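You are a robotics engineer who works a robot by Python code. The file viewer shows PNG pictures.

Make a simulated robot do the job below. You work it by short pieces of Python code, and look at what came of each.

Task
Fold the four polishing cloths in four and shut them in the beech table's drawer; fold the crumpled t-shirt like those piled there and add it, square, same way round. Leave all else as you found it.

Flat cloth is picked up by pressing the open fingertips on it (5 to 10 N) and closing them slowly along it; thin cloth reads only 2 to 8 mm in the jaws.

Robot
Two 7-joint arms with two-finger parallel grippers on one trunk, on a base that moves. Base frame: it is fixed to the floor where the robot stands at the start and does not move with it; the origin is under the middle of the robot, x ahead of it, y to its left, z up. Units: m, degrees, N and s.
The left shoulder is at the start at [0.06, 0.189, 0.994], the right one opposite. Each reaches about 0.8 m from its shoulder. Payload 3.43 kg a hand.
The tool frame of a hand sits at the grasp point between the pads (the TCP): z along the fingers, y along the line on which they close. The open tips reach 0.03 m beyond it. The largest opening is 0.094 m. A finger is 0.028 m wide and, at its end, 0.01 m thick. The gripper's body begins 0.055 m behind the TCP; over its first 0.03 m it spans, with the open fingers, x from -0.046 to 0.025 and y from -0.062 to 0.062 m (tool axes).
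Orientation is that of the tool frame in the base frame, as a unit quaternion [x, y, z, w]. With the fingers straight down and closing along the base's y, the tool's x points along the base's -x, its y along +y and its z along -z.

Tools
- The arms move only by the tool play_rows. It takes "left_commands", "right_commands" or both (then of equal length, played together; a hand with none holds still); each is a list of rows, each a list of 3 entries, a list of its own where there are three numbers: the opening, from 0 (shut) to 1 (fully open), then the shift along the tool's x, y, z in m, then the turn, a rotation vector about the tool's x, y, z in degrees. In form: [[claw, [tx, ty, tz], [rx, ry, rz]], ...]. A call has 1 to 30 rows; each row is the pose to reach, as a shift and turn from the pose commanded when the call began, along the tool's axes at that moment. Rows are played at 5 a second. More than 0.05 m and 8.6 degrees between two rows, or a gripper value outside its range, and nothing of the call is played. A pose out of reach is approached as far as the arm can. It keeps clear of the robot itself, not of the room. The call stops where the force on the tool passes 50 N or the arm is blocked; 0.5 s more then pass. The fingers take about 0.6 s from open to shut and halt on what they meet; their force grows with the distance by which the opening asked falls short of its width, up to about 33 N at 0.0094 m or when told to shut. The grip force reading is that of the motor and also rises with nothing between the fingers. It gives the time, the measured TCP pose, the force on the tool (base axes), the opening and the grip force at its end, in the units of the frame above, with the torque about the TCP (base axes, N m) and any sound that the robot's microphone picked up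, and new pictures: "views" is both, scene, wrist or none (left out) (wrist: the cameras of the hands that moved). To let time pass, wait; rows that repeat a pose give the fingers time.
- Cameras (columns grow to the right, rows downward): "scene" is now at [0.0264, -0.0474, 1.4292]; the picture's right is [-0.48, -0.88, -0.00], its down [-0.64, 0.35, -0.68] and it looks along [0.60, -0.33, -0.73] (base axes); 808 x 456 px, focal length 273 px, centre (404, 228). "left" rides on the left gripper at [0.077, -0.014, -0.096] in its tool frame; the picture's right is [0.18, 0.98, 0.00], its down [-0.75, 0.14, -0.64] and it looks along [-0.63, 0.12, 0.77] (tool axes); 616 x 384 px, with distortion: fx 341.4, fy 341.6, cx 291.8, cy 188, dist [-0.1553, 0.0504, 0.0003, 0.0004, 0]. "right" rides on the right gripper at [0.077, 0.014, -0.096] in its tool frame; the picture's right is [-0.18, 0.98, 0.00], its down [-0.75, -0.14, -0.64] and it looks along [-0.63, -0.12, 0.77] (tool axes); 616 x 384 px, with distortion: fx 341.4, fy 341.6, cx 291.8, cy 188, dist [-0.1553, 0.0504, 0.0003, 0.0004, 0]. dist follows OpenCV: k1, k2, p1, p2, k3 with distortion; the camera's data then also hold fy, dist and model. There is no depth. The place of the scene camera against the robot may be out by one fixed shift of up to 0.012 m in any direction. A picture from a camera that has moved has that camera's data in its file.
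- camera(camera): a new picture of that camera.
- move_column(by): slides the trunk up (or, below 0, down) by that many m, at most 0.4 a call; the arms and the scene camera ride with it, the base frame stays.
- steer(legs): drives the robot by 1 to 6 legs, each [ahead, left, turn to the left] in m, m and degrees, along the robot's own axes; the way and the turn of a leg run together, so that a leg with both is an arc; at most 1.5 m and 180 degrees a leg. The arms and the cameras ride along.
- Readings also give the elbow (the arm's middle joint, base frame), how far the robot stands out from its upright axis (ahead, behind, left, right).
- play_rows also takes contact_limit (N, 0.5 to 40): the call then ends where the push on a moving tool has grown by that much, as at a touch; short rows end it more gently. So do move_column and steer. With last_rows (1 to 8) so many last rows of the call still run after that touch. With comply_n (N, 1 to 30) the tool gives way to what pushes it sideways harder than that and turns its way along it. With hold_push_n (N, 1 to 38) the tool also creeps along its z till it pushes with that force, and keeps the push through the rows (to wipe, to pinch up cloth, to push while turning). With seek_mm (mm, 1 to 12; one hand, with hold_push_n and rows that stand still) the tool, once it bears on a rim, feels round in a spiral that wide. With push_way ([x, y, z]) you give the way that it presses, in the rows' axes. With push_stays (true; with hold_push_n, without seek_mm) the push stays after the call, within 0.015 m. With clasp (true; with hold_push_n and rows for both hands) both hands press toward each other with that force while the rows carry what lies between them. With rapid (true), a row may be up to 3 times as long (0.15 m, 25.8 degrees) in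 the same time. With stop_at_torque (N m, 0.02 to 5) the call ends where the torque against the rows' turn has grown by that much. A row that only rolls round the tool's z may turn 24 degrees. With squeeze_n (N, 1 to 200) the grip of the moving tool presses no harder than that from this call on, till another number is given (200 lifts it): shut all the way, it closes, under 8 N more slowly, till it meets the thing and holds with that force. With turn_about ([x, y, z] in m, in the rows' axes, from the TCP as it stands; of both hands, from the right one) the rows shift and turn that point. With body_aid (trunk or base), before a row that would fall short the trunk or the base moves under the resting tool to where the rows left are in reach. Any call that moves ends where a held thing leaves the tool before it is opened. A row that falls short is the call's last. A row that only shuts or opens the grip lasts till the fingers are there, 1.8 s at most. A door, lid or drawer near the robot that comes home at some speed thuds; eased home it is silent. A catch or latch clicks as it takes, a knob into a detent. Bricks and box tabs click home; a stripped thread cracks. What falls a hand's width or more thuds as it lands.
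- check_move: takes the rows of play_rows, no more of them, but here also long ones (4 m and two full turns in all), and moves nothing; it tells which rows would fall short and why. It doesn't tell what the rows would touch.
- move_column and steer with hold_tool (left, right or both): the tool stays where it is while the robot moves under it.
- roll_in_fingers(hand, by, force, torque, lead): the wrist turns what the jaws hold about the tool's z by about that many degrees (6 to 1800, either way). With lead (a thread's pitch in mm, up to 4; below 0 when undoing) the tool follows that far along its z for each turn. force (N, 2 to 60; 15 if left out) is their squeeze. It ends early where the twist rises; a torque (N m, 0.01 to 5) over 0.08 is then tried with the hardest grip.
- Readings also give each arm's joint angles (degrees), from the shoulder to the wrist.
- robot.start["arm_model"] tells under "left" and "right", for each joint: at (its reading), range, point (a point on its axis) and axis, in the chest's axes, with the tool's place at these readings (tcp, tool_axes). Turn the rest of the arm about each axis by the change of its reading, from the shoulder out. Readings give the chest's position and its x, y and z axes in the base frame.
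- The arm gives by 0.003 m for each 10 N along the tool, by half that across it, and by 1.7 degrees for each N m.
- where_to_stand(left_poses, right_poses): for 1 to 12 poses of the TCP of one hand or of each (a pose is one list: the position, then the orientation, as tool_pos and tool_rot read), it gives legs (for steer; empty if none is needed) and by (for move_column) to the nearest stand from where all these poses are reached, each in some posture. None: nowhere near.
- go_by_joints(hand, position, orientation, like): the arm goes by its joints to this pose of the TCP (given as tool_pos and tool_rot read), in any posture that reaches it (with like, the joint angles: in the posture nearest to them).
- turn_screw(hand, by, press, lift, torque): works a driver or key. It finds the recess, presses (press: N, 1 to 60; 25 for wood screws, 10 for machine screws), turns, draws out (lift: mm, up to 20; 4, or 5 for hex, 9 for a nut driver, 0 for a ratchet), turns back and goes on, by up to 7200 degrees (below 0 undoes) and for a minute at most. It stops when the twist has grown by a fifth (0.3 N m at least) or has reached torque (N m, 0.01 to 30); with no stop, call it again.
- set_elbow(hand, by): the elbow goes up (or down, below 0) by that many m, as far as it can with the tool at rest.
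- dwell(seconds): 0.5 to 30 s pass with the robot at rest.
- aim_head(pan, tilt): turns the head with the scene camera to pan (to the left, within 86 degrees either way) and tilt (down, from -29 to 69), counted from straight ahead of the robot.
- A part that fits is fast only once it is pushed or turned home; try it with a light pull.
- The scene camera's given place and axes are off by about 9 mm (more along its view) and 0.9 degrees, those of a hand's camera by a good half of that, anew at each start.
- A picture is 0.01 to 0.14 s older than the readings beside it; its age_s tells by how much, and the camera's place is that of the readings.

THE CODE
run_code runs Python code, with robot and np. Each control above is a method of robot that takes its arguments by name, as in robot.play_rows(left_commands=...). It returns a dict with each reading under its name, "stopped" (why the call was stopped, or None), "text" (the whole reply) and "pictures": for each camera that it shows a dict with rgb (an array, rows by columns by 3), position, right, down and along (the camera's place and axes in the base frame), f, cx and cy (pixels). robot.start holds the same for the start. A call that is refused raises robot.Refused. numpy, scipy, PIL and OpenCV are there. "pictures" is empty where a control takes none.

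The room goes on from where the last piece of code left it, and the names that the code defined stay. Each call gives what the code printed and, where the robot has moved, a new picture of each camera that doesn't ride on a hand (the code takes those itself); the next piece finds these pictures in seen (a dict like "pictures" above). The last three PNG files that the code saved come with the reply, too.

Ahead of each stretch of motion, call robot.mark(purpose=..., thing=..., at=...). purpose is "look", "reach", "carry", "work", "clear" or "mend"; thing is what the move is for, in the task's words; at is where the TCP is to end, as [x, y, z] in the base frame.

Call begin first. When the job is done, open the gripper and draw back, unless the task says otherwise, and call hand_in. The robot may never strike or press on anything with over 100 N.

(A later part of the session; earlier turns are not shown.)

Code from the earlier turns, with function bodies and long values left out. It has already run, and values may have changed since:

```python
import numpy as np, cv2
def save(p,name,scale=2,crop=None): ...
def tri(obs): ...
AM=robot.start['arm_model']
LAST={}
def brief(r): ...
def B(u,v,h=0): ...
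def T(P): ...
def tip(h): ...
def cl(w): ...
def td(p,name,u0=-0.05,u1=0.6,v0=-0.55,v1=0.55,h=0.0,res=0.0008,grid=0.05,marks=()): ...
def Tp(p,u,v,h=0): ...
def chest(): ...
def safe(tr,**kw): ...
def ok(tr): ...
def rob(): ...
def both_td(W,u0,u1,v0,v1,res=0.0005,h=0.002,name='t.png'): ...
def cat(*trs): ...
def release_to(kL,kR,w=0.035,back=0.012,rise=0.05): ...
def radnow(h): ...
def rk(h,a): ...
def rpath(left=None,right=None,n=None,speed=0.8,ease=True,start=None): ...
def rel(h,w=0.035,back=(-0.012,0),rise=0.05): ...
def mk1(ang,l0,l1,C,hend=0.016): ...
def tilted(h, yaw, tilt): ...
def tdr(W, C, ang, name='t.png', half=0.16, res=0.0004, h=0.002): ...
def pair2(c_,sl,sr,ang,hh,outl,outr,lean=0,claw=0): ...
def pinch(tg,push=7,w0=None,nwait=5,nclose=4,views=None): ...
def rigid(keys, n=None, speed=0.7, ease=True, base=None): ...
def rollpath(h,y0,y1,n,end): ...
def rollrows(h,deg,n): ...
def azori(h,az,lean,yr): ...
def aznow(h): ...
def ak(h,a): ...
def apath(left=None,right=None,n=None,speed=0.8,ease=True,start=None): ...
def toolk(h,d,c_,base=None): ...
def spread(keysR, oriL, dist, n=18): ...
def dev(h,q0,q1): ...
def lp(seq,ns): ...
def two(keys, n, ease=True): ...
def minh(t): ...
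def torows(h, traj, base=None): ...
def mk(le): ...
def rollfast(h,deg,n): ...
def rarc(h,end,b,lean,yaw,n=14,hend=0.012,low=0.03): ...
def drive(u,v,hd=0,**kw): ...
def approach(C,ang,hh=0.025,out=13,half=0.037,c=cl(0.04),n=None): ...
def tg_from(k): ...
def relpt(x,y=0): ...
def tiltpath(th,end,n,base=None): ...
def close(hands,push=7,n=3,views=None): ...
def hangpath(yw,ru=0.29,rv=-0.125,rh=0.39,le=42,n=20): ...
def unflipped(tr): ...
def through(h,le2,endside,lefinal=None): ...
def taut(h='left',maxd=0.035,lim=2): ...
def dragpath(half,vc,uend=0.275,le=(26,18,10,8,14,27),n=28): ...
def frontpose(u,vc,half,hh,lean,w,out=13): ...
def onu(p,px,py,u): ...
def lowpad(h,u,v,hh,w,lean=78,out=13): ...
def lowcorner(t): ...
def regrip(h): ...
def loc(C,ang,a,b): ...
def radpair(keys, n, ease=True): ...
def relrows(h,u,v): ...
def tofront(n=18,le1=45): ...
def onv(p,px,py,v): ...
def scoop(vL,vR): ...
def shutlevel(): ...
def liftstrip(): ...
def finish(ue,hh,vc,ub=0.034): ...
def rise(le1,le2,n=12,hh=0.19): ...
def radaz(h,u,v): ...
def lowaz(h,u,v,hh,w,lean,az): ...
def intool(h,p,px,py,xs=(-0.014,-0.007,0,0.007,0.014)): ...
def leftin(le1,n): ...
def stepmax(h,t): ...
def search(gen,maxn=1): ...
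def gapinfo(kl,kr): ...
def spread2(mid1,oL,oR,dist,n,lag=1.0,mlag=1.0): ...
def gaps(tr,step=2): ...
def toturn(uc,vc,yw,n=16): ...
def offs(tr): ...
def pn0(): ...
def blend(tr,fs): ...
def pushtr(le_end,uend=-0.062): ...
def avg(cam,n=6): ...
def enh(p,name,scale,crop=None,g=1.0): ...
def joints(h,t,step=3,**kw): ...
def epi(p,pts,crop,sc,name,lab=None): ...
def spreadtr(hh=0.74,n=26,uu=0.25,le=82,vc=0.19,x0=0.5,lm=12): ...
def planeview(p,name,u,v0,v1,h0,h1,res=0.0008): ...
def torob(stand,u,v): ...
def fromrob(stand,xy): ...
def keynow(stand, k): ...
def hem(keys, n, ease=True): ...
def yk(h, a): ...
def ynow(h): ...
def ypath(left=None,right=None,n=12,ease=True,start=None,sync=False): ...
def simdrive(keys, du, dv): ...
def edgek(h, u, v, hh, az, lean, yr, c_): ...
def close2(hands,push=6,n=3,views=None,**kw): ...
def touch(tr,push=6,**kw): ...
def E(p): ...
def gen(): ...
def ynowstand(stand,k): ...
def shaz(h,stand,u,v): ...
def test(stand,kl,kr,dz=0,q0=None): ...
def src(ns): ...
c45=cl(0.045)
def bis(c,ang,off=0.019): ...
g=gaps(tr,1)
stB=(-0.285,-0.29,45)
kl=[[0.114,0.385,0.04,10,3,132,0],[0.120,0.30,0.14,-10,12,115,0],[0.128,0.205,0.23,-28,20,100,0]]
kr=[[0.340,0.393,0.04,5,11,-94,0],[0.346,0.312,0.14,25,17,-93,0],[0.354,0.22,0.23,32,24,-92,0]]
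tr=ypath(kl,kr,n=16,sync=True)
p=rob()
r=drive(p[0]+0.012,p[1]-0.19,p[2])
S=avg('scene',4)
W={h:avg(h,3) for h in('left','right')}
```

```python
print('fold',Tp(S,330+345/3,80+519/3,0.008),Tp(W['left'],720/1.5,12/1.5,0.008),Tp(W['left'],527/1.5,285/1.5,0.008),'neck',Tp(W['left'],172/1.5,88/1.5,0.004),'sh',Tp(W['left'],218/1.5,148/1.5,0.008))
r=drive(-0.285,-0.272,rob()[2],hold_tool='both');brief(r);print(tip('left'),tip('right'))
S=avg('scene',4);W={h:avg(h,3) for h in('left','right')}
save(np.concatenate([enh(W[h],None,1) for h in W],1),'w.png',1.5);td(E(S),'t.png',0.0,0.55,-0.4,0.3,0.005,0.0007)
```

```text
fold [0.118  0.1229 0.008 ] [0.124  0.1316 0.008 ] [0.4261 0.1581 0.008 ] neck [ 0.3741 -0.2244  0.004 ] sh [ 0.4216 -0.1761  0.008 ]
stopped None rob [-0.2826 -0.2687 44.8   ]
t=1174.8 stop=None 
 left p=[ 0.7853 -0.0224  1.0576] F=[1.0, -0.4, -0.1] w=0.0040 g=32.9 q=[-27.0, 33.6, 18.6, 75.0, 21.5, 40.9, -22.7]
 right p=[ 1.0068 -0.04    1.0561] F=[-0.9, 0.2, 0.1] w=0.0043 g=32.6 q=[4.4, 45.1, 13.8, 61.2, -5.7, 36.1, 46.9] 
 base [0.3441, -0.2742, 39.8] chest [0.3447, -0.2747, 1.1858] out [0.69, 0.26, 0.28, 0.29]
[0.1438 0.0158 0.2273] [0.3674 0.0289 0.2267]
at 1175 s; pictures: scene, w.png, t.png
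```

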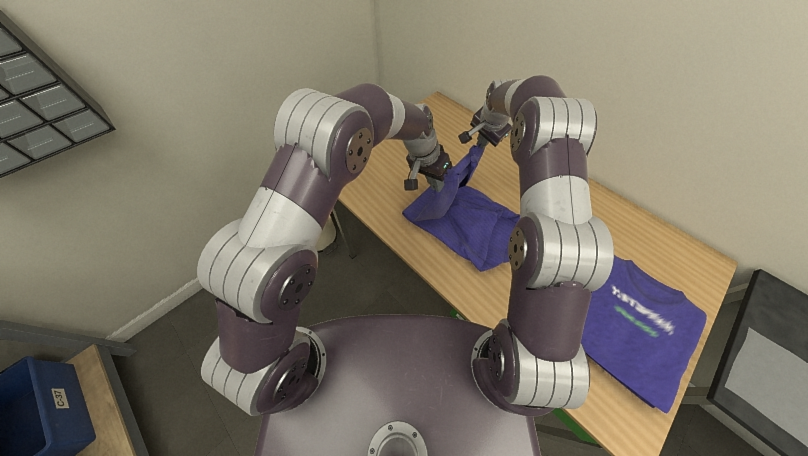

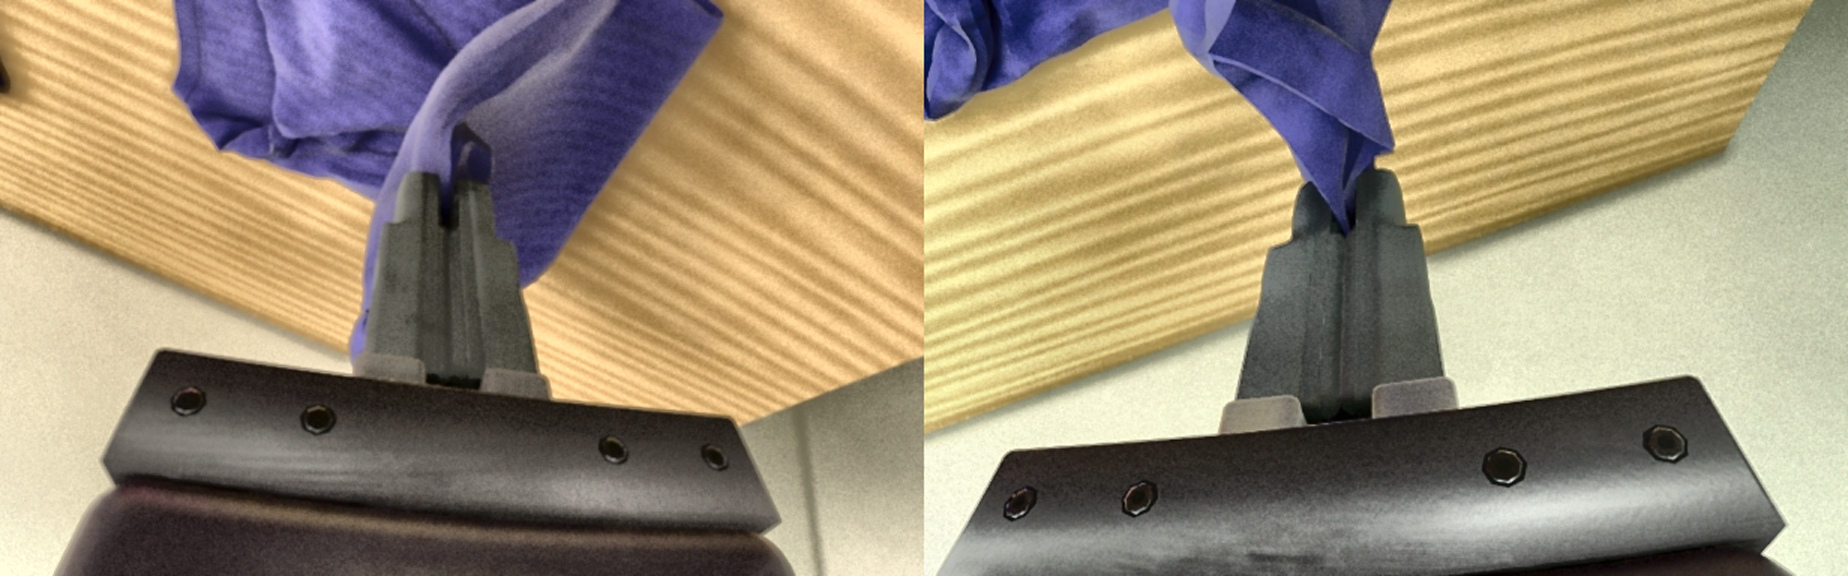

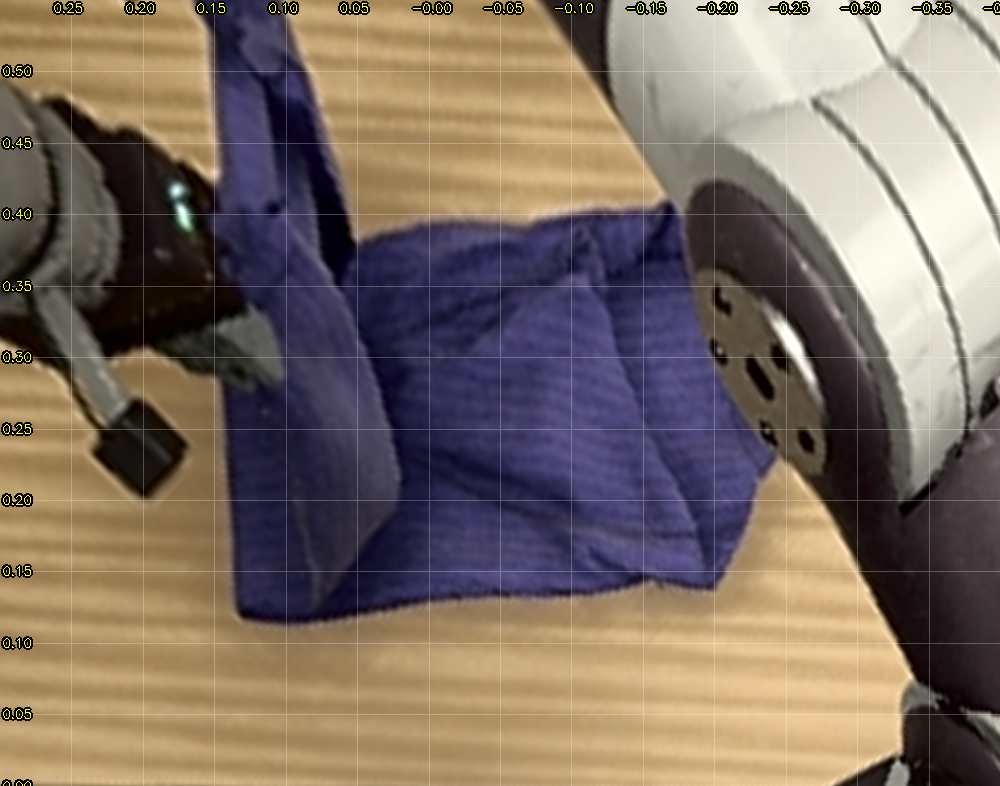

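```python
print(np.round(ynow('left'),3),np.round(ynow('right'),3))
for (al,ll,ar,lr) in [(-60,15,20,12),(-30,14,45,22),(0,14,55,25),(20,18,60,28)]:
    kl=[[0.152,-0.09,0.14,(-28+al)/2,17,90,0],[0.160,-0.185,0.06,al,ll,80,0],[0.161,-0.212,0.028,al,ll,78,0],[0.163,-0.25,0.03,al,ll,78,0]]
    kr=[[0.377,-0.07,0.14,(32+ar)/2,24,-90,0],[0.385,-0.162,0.06,ar,lr,-86,0],[0.386,-0.188,0.028,ar,lr,-85,0],[0.388,-0.226,0.03,ar,lr,-85,0]]
    tr=ypath(kl,kr,n=14,sync=True);print((al,ll,ar,lr),ok(tr)[1][:120],gaps(tr,2))
```

```text
[  0.144   0.016   0.227 -28.04   19.546 100.232   0.   ] [  0.367   0.029   0.227  32.318  23.977 -92.387   0.   ]
(-60, 15, 20, 12) every row is in reach ([0.063, 0.066, 0.067, 0.063, 0.065, 0.073, 0.065], array([-55.,  66.,  17.,  55.,  21.,  34., -19.]), array([28., 56., 24., 68.,  2., 20., 10.]))
(-30, 14, 45, 22) every row is in reach ([0.066, 0.066, 0.07, 0.073, 0.074, 0.073, 0.065], array([-58.,  62.,  19.,  59.,   9.,  26.,  -7.]), array([ 33.,  43.,  50.,  54.,  41.,  18., -31.]))
(0, 14, 55, 25) every row is in reach ([0.071, 0.066, 0.077, 0.071, 0.07, 0.066, 0.058], array([-61.,  62.,  20.,  58.,  -9.,  26.,  12.]), array([ 36.,  43.,  53.,  49.,  49.,  24., -40.]))
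(20, 18, 60, 28) every row is in reach ([0.071, 0.072, 0.076, 0.079, 0.067, 0.057, 0.055], array([-64.,  61.,  25.,  56., -26.,  27.,  29.]), array([ 38.,  44.,  55.,  47.,  55.,  27., -46.]))
at 1175 s; pictures: scene
```

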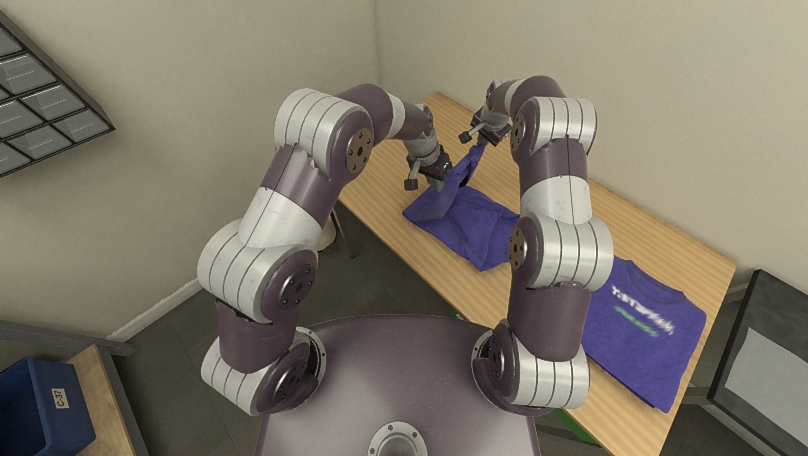

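```python
al,ll,ar,lr=25,16,55,21
kl=[[0.152,-0.09,0.145,0,17,92,0],[0.159,-0.19,0.055,al,ll,84,0]]
kr=[[0.377,-0.07,0.145,44,22,-90,0],[0.384,-0.166,0.055,ar,lr,-86,0]]
tr=ypath(kl,kr,n=16,sync=True);print(gaps(tr,3))
r=safe(tr)
S=avg('scene',4);W={h:avg(h,3) for h in('left','right')}
save(np.concatenate([enh(W[h],None,1) for h in W],1),'w.png',1.5);both_td({h:E(W[h]) for h in W},0.1,0.46,-0.32,0.0,0.0005,0.01)
```

```text
([0.065, 0.07, 0.086, 0.079, 0.053, 0.042], array([-60.,  55.,  24.,  61., -22.,  29.,  27.]), array([ 29.,  46.,  38.,  60.,  36.,  23., -20.]))
t=1178.8 stop=None 
 left p=[ 0.7825 -0.238   0.8854] F=[1.2, 0.3, -0.3] w=0.0040 g=33.6 q=[-59.6, 55.4, 23.0, 63.1, -22.0, 27.6, 27.1]
 right p=[ 1.0102 -0.2382  0.8843] F=[-1.1, 0.4, 0.3] w=0.0043 g=33.1 q=[29.0, 46.5, 36.0, 63.1, 37.5, 21.4, -21.5] 
 base [0.3442, -0.2742, 39.8] chest [0.345, -0.2768, 1.1858] out [0.57, 0.26, 0.28, 0.46] left joints allow a turn about the tool's z of: [200.0, -150.0] right joints allow a turn about the tool's z of: [200.0, -160.0]
tips [ 0.1585 -0.191   0.0546] [ 0.3841 -0.166   0.0543]
at 1182 s; pictures: scene, w.png, t.png
```

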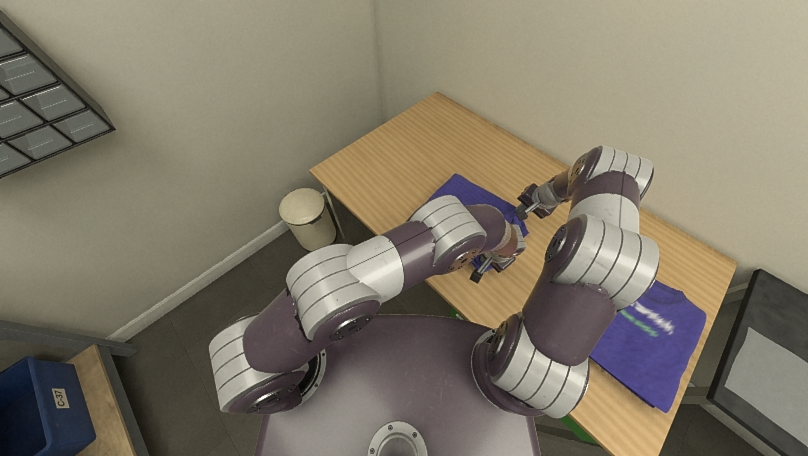

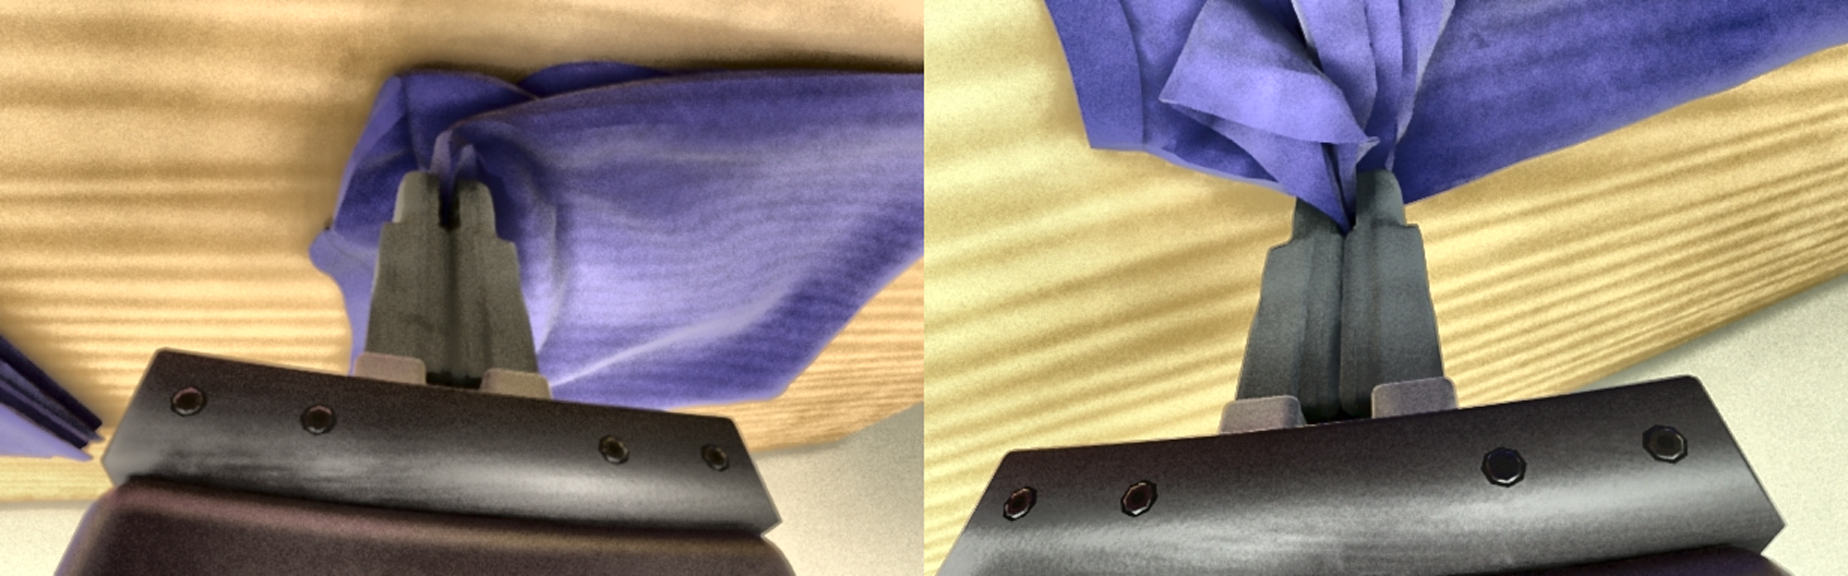

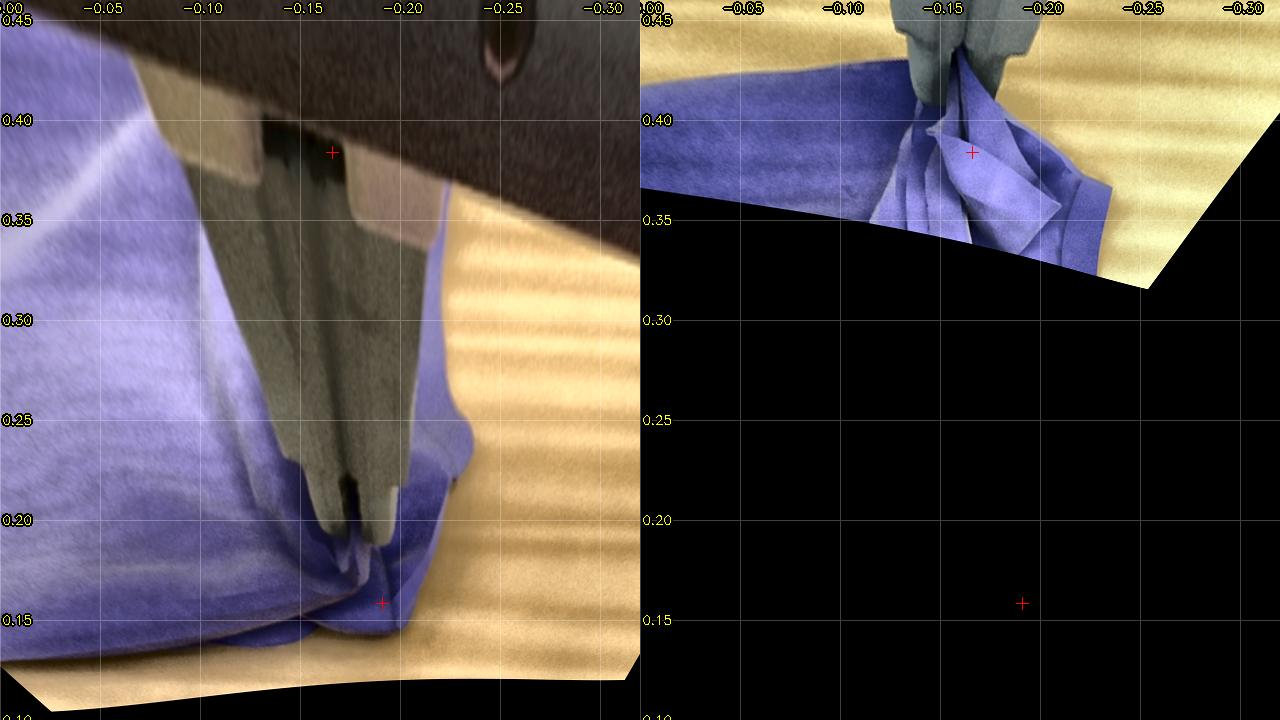

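```python
save(E(S),'s.png',6,(390,150,560,290))
print(Tp(S,455,174,0.012),Tp(W['left'],778/1.5,398/1.5,0.012))
td(E(S),'t.png',0.0,0.55,-0.4,0.3,0.012,0.0007)
```

```text
[0.3901 0.1109 0.012 ] [0.48   0.1959 0.012 ]
at 1182 s; pictures: s.png, t.png
```

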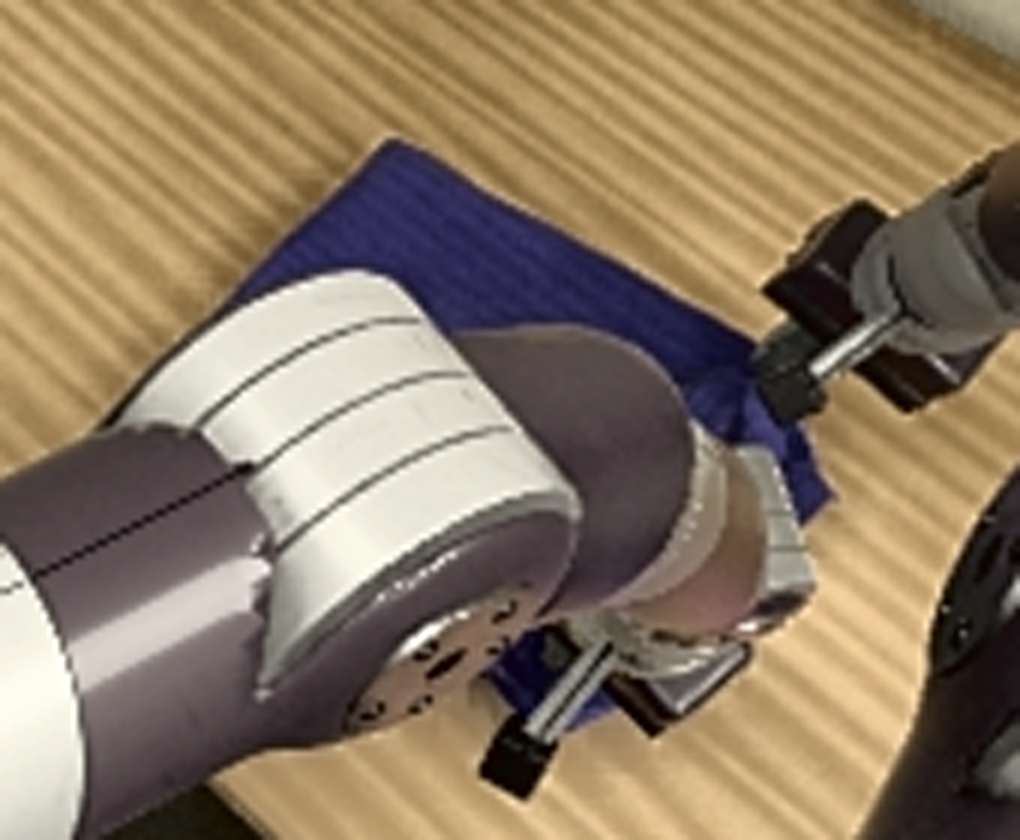

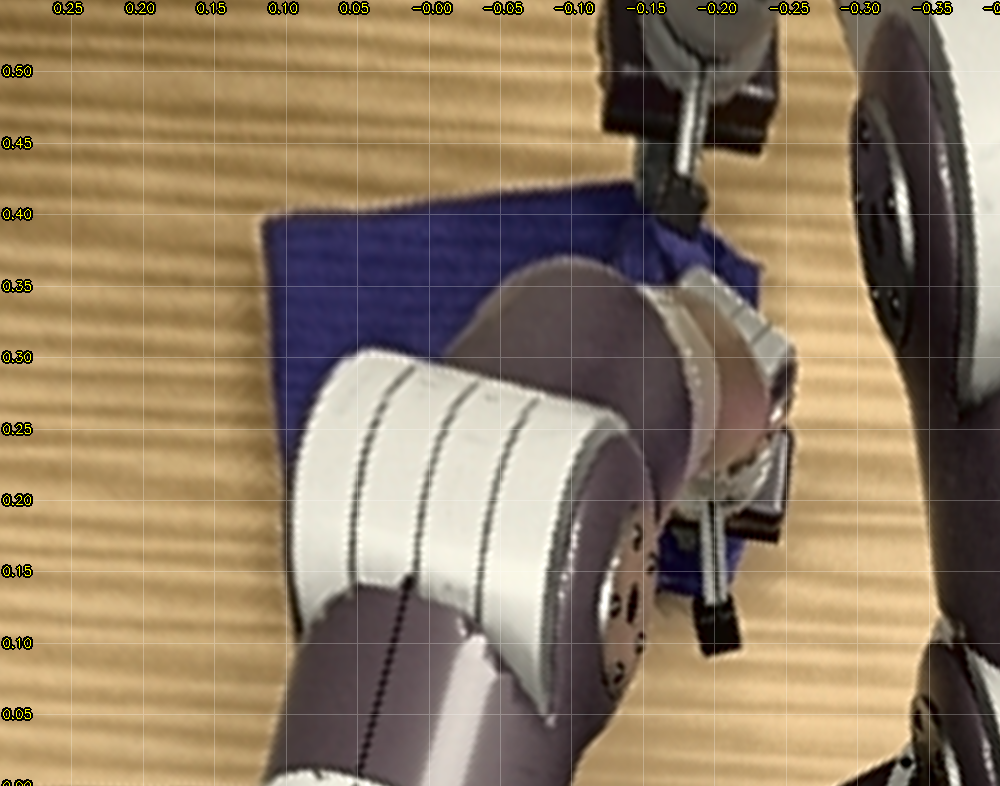

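```python
kl=[[0.160,-0.209,0.024,al,ll,84,0]];kr=[[0.386,-0.188,0.028,ar,lr,-86,0]]
t1=ypath(kl,kr,n=5)
r=safe(t1)
robot.mark(purpose='clear',thing="t-shirt hem",at=list(map(float,B(0.16,-0.25,0.12))))
c24=cl(0.026)
sl=[0.160,-0.209,0.024,al,ll,84,c24];sr=[0.386,-0.188,0.028,ar,lr,-86,c24]
t2={'left':[yk('left',sl)]*2,'right':[yk('right',sr)]*2}
t3=ypath([[0.162,-0.243,0.024,al,ll,84,c24],[0.163,-0.255,0.05,al,ll,84,c24]],[[0.388,-0.222,0.028,ar,lr,-86,c24],[0.389,-0.234,0.054,ar,lr,-86,c24]],n=6,start={'left':sl,'right':sr},sync=True)
tr=cat(t2,t3);print(gaps(tr,2)[0])
r=safe(tr)
S=avg('scene',4);W={h:avg(h,3) for h in('left','right')}
save(np.concatenate([enh(W[h],None,1) for h in W],1),'w.png',1.5);both_td({h:E(W[h]) for h in W},0.1,0.46,-0.32,0.0,0.0005,0.012)
```

```text
t=1183.0 stop=None 
 left p=[ 0.7831 -0.2555  0.8554] F=[0.7, 0.6, 0.9] w=0.0040 g=33.2 q=[-61.5, 61.4, 22.2, 58.2, -22.8, 27.7, 29.7]
 right p=[ 1.0102 -0.2606  0.8588] F=[-1.0, 0.8, 0.7] w=0.0043 g=33.1 q=[31.9, 49.5, 38.3, 59.4, 40.7, 21.7, -27.7] 
 base [0.3442, -0.2742, 39.8] chest [0.3448, -0.2769, 1.1858] out [0.55, 0.26, 0.28, 0.48] left joints allow a turn about the tool's z of: [200.0, -140.0] right joints allow a turn about the tool's z of: [210.0, -160.0]
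tips [ 0.1606 -0.2084  0.0246] [ 0.3858 -0.1882  0.0288]
[0.047, 0.048, 0.045, 0.035]
t=1185.7 stop=None 
 left p=[ 0.7813 -0.3024  0.8803] F=[0.6, 0.0, -0.2] w=0.0238 g=0.0 q=[-66.6, 61.7, 19.4, 55.5, -21.5, 33.9, 32.4]
 right p=[ 1.0099 -0.3059  0.8841] F=[-0.8, 0.4, 0.4] w=0.0244 g=0.0 q=[37.5, 44.0, 39.8, 62.3, 39.7, 24.4, -31.3] 
 base [0.3441, -0.2742, 39.8] chest [0.3447, -0.2773, 1.1857] out [0.53, 0.26, 0.27, 0.51] left joints allow a turn about the tool's z of: [200.0, -140.0] right joints allow a turn about the tool's z of: [210.0, -150.0]
tips [ 0.1629 -0.2551  0.0495] [ 0.3895 -0.2335  0.0541]
at 1186 s; pictures: scene, w.png, t.png
```

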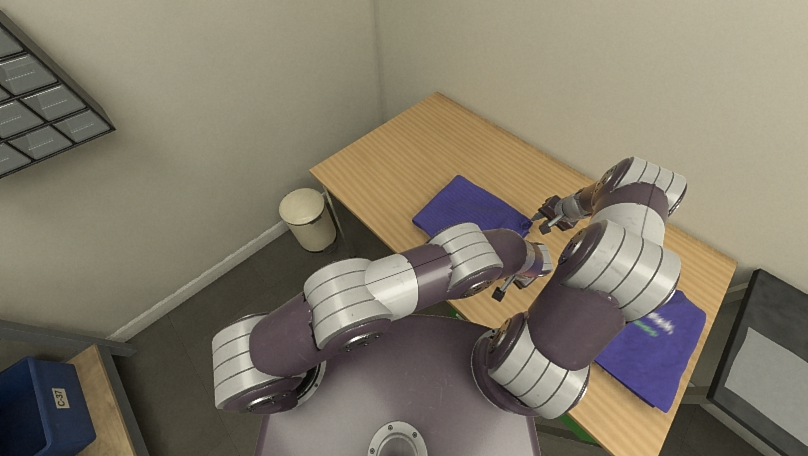

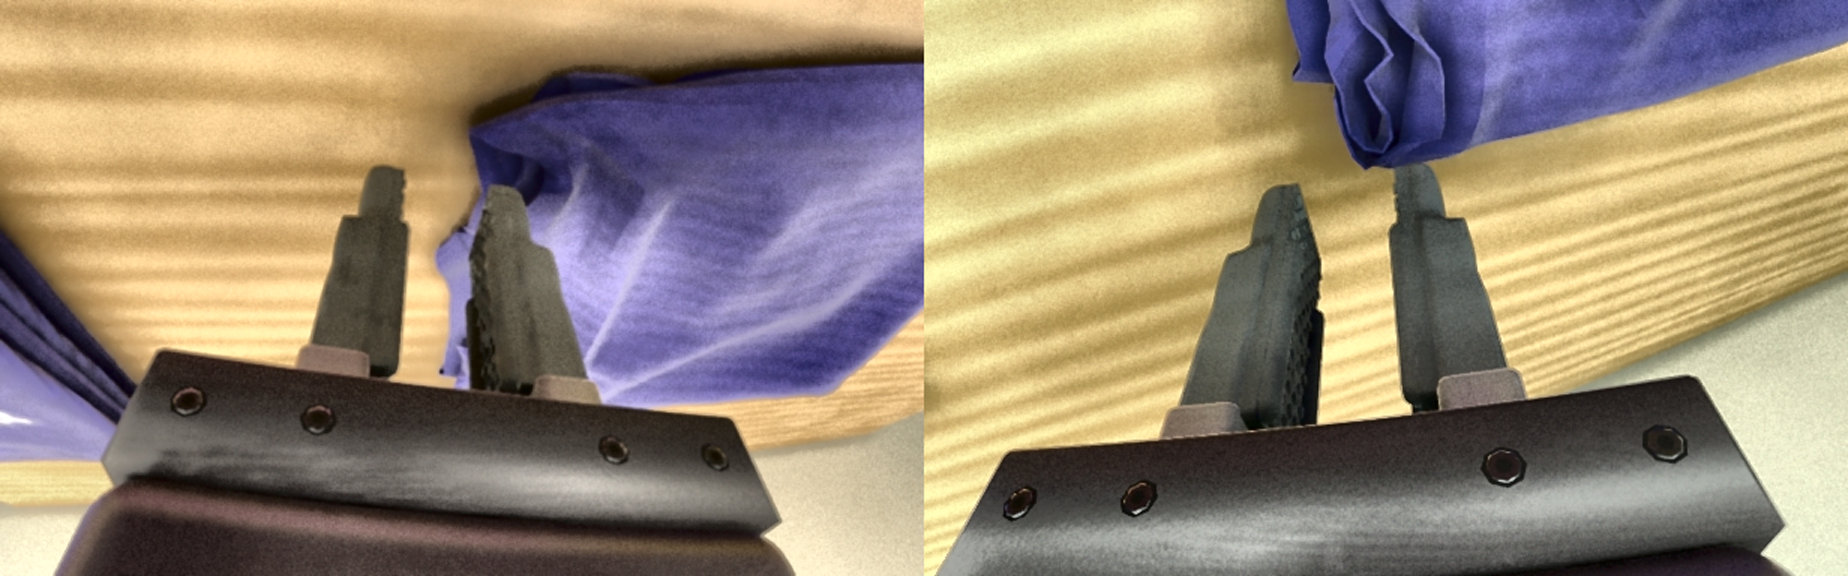

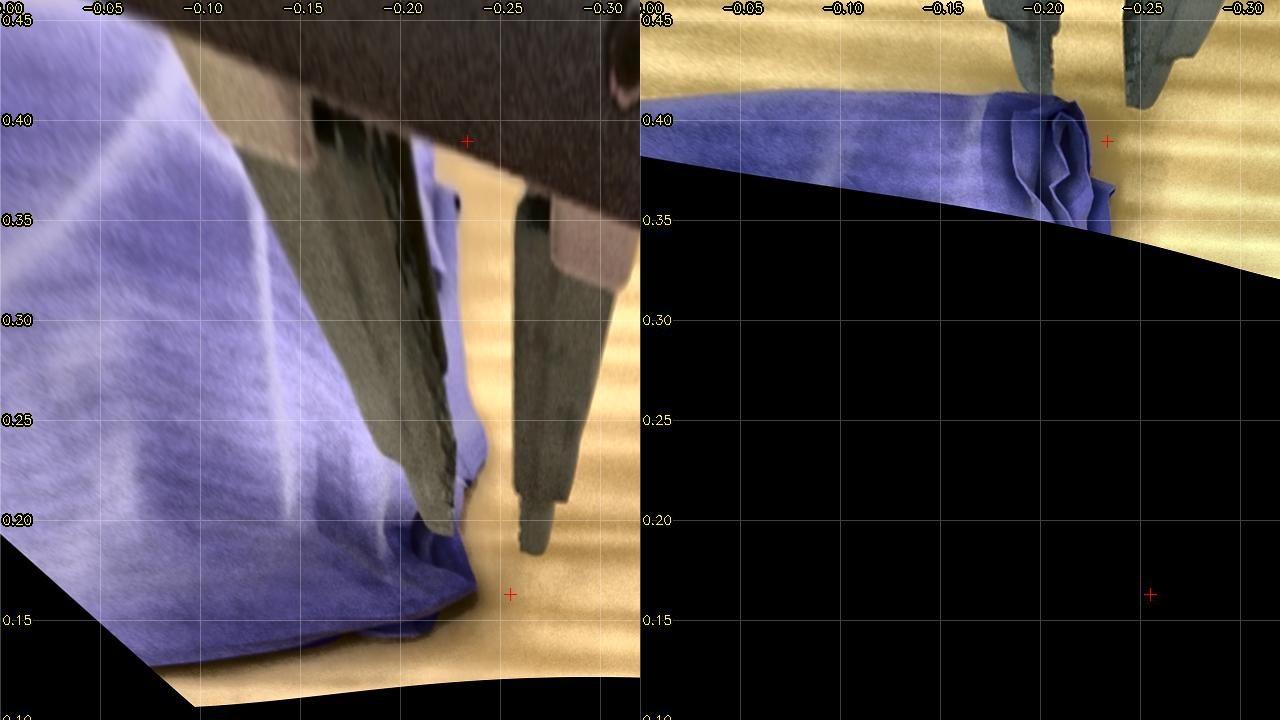

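```python
print(LAST['trunk travel left (down, up)'])
c_,A_=chest();print('shoulder',T(c_+A_@np.array(AM['left']['point'][1])),AM['left']['range'])
print(Tp(S,458,175.5,0.012),Tp(S,412.5,218,0.012))
for st in [(-0.28,-0.16,45),(-0.28,-0.12,45),(-0.28,-0.08,45),(-0.28,-0.14,55),(-0.28,-0.12,35)]:
    print(st)
    test(st,[0.135,0.068,0.005,-90,6,94,c45],[0.373,0.087,0.005,-35,10,94,c45])
st=(-0.28,-0.585,0)
for dz in (0,0.1):
  print('dz',dz)
  for u,h_,le in[(0.50,0.42,50),(0.50,0.36,50),(0.50,0.36,60),(0.40,0.30,50),(0.3,0.2,45),(0.2,0.11,40),(0.145,0.06,30),(0.145,0.06,45),(0.10,0.06,45)]:
    print(u,h_,le,end=' ');test(st,[u,-0.465,h_,0,le,0,0],[u,-0.705,h_,0,le,0,0],dz)
```

```text
[-0.758, 0.232]
shoulder [-0.3744 -0.0959  0.3844] [[-129.0, 129.0], [-18.0, 155.0], [-26.0, 95.0], [2.0, 147.0], [-164.0, 164.0], [-115.0, 55.0], [-172.0, 172.0]]
[0.3927 0.0973 0.012 ] [0.1273 0.0844 0.012 ]
(-0.28, -0.16, 45)
{'left': ([-36, 70, 13, 56, 9, 42, -12], 0.0), 'right': ([6, 96, -12, 38, -12, 55, -138], 0.0024)} gap 0.057
(-0.28, -0.12, 45)
{'left': ([-41, 69, 14, 57, 9, 40, -8], 0.0), 'right': ([9, 82, 4, 43, -13, 48, -140], 0.0)} gap 0.052
(-0.28, -0.08, 45)
{'left': ([-45, 69, 14, 58, 10, 40, -3], 0.0), 'right': ([13, 74, 10, 52, -14, 41, -141], 0.0)} gap 0.055
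(-0.28, -0.14, 55)
{'left': ([-47, 79, 6, 46, 8, 49, -10], 0.0), 'right': ([19, 76, 9, 50, -14, 43, -138], 0.0)} gap 0.064
(-0.28, -0.12, 35)
{'left': ([-32, 61, 21, 65, 11, 34, -8], 0.0), 'right': ([-2, 97, -12, 36, -12, 55, -141], 0.005)} gap 0.046
dz 0
0.5 0.42 50 {'left': ([-7, 55, -4, 41, -9, 38, -79], 0.0), 'right': ([-7, 54, -4, 42, -9, 38, -78], 0.0)} gap 0.153
0.5 0.36 50 {'left': ([-7, 53, 2, 49, -12, 27, -75], 0.0), 'right': ([-7, 52, 2, 50, -13, 27, -74], 0.0)} gap 0.154
0.5 0.36 60 {'left': ([-8, 38, 31, 41, -31, 12, -56], 0.0), 'right': ([-7, 37, 33, 40, -32, 13, -55], 0.0)} gap 0.149
0.4 0.3 50 {'left': ([-9, 13, 57, 50, -34, 12, -51], 0.0), 'right': ([-9, 13, 59, 49, -35, 12, -50], 0.0)} gap 0.145
0.3 0.2 45 {'left': ([-11, 26, 26, 103, 21, -21, -103], 0.0), 'right': ([-11, 26, 25, 103, 23, -21, -103], 0.0)} gap 0.147
0.2 0.11 40 {'left': ([-14, 25, 42, 109, 15, -36, -91], 0.0), 'right': ([-14, 25, 42, 109, 16, -36, -92], 0.0)} gap 0.148
0.145 0.06 30 {'left': ([-15, 28, 45, 109, 14, -33, -89], 0.0), 'right': ([-15, 28, 46, 109, 15, -33, -89], 0.0)} gap 0.135
0.145 0.06 45 {'left': ([-19, 29, 57, 106, 15, -57, -85], 0.0), 'right': ([-19, 29, 57, 106, 16, -57, -85], 0.0)} gap 0.103
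0.1 0.06 45 {'left': ([-24, 26, 63, 110, 18, -64, -81], 0.0), 'right': ([-24, 26, 63, 110, 19, -63, -81], 0.0)} gap 0.071
dz 0.1
0.5 0.42 50 {'left': ([-7, 53, 6, 51, -15, 21, -71], 0.0), 'right': ([-7, 53, 6, 51, -16, 21, -70], 0.0)} gap 0.153
0.5 0.36 50 {'left': ([-7, 55, 14, 48, -22, 14, -64], 0.0), 'right': ([-7, 54, 15, 48, -23, 15, -63], 0.0)} gap 0.153
0.5 0.36 60 {'left': ([-8, 59, 0, 69, 39, -10, -124], 0.0), 'right': ([-7, 59, 0, 69, 39, -11, -125], 0.0)} gap 0.149
0.4 0.3 50 {'left': ([-9, 43, 17, 85, 25, -16, -109], 0.0), 'right': ([-9, 43, 16, 85, 26, -16, -110], 0.0)} gap 0.144
0.3 0.2 45 {'left': ([-11, 39, 35, 91, 15, -31, -95], 0.0), 'right': ([-11, 39, 35, 92, 16, -31, -96], 0.0)} gap 0.148
0.2 0.11 40 {'left': ([-14, 43, 48, 93, 13, -44, -88], 0.0), 'right': ([-14, 43, 48, 93, 13, -44, -89], 0.0)} gap 0.129
0.145 0.06 30 {'left': ([-15, 48, 50, 92, 12, -39, -86], 0.0), 'right': ([-15, 48, 50, 92, 12, -39, -86], 0.0)} gap 0.118
0.145 0.06 45 {'left': ([-19, 52, 59, 87, 15, -62, -84], 0.0), 'right': ([-19, 51, 59, 87, 15, -62, -84], 0.0)} gap 0.088
0.1 0.06 45 {'left': ([-24, 50, 65, 89, 18, -68, -80], 0.0), 'right': ([-24, 50, 65, 89, 18, -68, -80], 0.0)} gap 0.054
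at 1186 s; pictures: none, as the robot has not moved
```

```python
st=(-0.28,-0.115,45)
kl=[0.140,0.066,0.11,-60,7,93,c45];kr=[0.376,0.078,0.11,-10,12,93,c45]
kl0,kr0=ynowstand(st,kl),ynowstand(st,kr);print(np.round(kl0,3),np.round(kr0,3))
a,b=ynow('left'),ynow('right')
tr=ypath([[0.158,-0.225,0.10,10,13,86,c24],kl0],[[0.386,-0.205,0.10,45,19,-55,c24],kr0],n=27,sync=True)
print([stepmax(h,t) for h,t in tr.items()],gaps(tr,3))
robot.mark(purpose='reach',thing="folded t-shirt, fold corners",at=list(map(float,B(0.14,0.066,0.04))))
r=safe(tr)
if r is not None and not r['stopped']:
    r=drive(*st);brief(r);print(tip('left'),tip('right'))
    S=avg('scene');W={h:avg(h,4) for h in('left','right')}
    save(np.concatenate([enh(W[h],None,1) for h in W],1),'w.png',1.5)
    both_td({h:E(W[h]) for h in W},0.05,0.48,-0.1,0.2,0.0005,0.01)
    td(E(S),'s.png',0.0,0.55,-0.4,0.3,0.012,0.0007)
```

```text
[  0.138  -0.089   0.11  -60.2     7.     92.8     0.465] [  0.374  -0.078   0.11  -10.2    12.     92.8     0.465]
[np.float64(0.23719052264972165), np.float64(0.9467704176623145)] ([0.029, 0.035, 0.04, 0.05, 0.06, 0.063, 0.068, 0.075, 0.071], array([-42.,  50.,  19.,  66.,  10.,  41.,  -7.]), array([  12.,   51.,   26.,   53.,  -12.,   41., -132.]))
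t=1191.8 stop=None 
 left p=[ 0.7772 -0.1287  0.9415] F=[0.7, -0.3, -0.1] w=0.0449 g=0.0 q=[-41.6, 50.0, 19.0, 65.6, 9.3, 42.7, -7.5]
 right p=[ 1.0085 -0.1405  0.941 ] F=[-0.6, 0.4, 0.6] w=0.0422 g=0.2 q=[11.0, 52.6, 23.8, 52.4, -12.5, 43.2, -140.0] 
 base [0.3442, -0.2742, 39.8] chest [0.3447, -0.2756, 1.1857] out [0.66, 0.26, 0.28, 0.39] left joints allow a turn about the tool's z of: [160.0, -180.0] right joints allow a turn about the tool's z of: [310.0, -30.0]
tips [ 0.1378 -0.0892  0.1097] [ 0.3737 -0.0789  0.1096]
stopped None rob [-0.2828 -0.1169 44.8   ]
t=1193.8 stop=None 
 left p=[0.7942 0.0256 0.9416] F=[0.3, -0.3, 0.1] w=0.0449 g=0.1 q=[-41.6, 50.0, 19.0, 65.7, 9.3, 42.7, -7.4]
 right p=[1.0256 0.0139 0.941 ] F=[-0.4, 0.1, 0.3] w=0.0422 g=0.0 q=[11.1, 52.5, 23.9, 52.5, -12.4, 43.0, -140.5] 
 base [0.3572, -0.1229, 39.8] chest [0.3618, -0.1211, 1.1858] out [0.66, 0.25, 0.28, 0.39]
[0.1413 0.066  0.1098] [0.3773 0.0765 0.1097]
at 1194 s; pictures: scene, w.png, t.png, s.png
```

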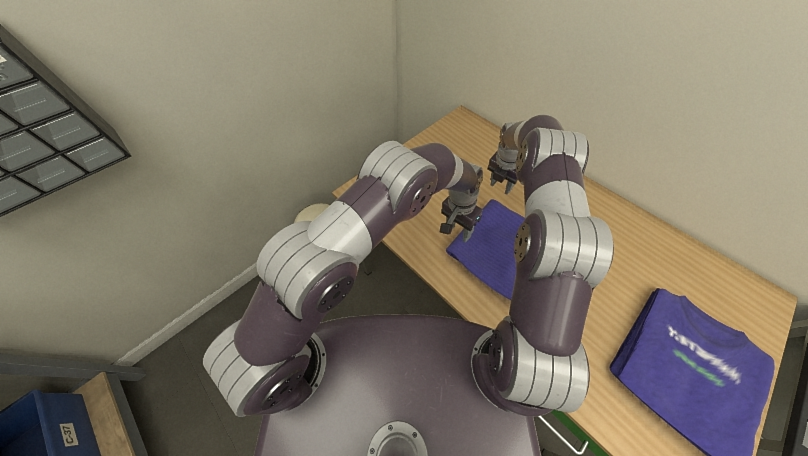

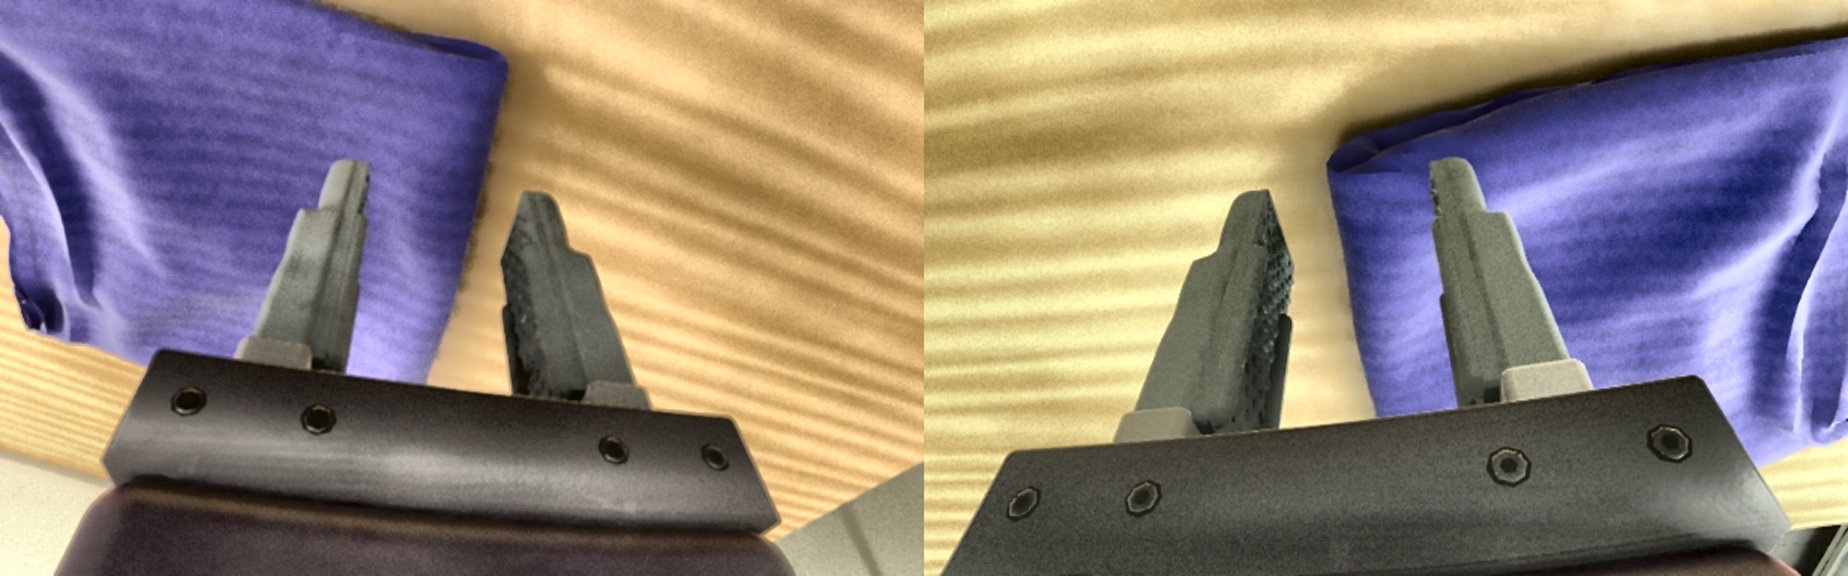

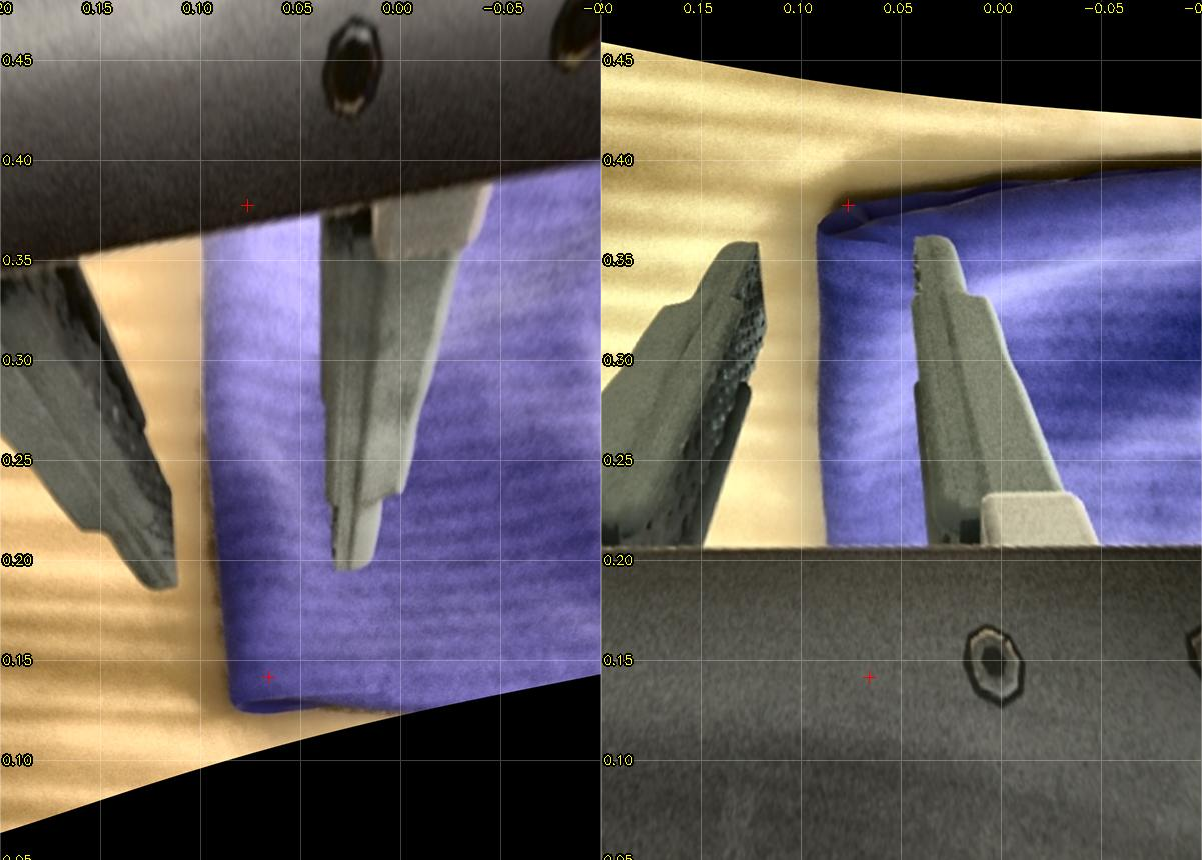

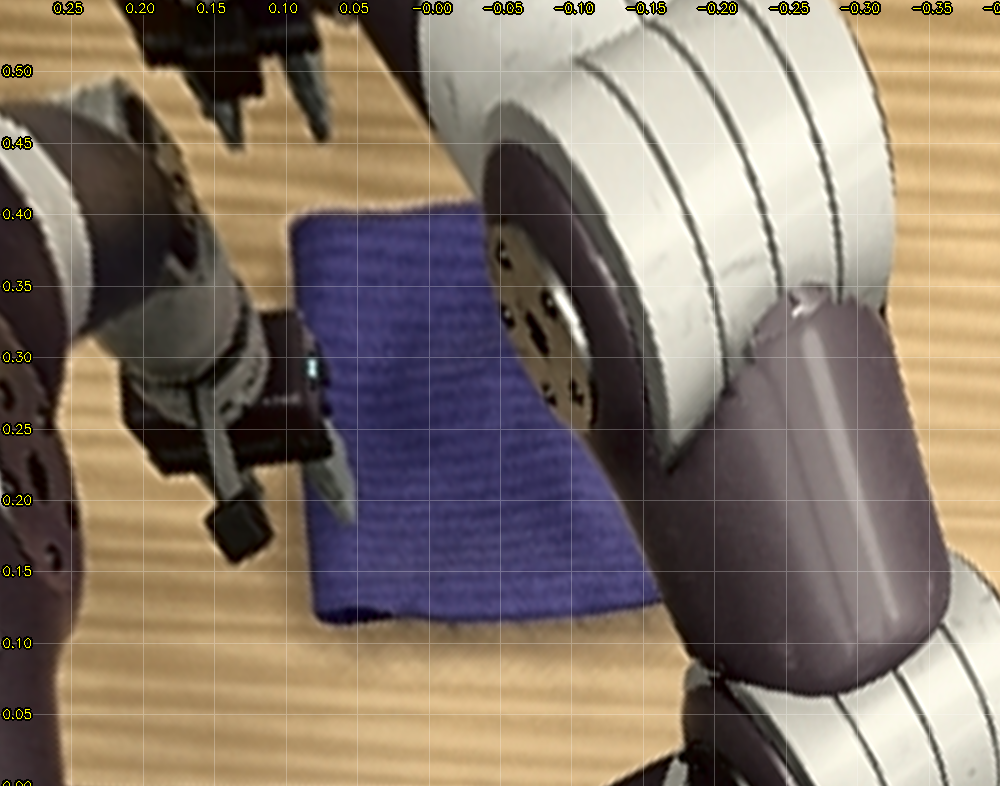

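```python
print(T(tri([(S,447.5,250.5),(W['left'],338,42)])[0]),T(tri([(S,492,200.5),(W['right'],269.5,107)])[0]))
W0=W
c50=cl(0.050)
kl=[0.136,0.066,0.04,-87,7,93,c50];kr=[0.366,0.074,0.04,-45,10,92,c50]
tr=ypath([kl],[kr],n=5);print(gaps(tr,1)[0])
r=safe(tr)
W={h:avg(h,4) for h in('left','right')}
save(np.concatenate([enh(W[h],None,1) for h in W],1),'w.png',1.5)
both_td({h:E(W[h]) for h in W},0.08,0.44,-0.05,0.15,0.0004,0.012)
```

```text
[ 0.1476  0.0877 -0.0478] [0.374  0.0869 0.0311]
[0.064, 0.069, 0.063, 0.062, 0.06]
t=1195.4 stop=None 
 left p=[0.7903 0.0265 0.8719] F=[0.7, -0.1, 0.1] w=0.0479 g=0.1 q=[-41.2, 60.7, 19.1, 59.2, 10.9, 41.3, -9.2]
 right p=[1.0164 0.0152 0.8717] F=[-0.4, 0.4, 0.4] w=0.0485 g=0.1 q=[9.8, 67.6, 18.9, 43.1, -13.5, 49.4, -138.0] 
 base [0.3571, -0.1229, 39.8] chest [0.3619, -0.1212, 1.1858] out [0.66, 0.25, 0.28, 0.38] left joints allow a turn about the tool's z of: [160.0, -180.0] right joints allow a turn about the tool's z of: [310.0, -30.0]
tips [0.136  0.066  0.0401] [0.3657 0.0744 0.0402]
at 1195 s; pictures: scene, w.png, t.png
```

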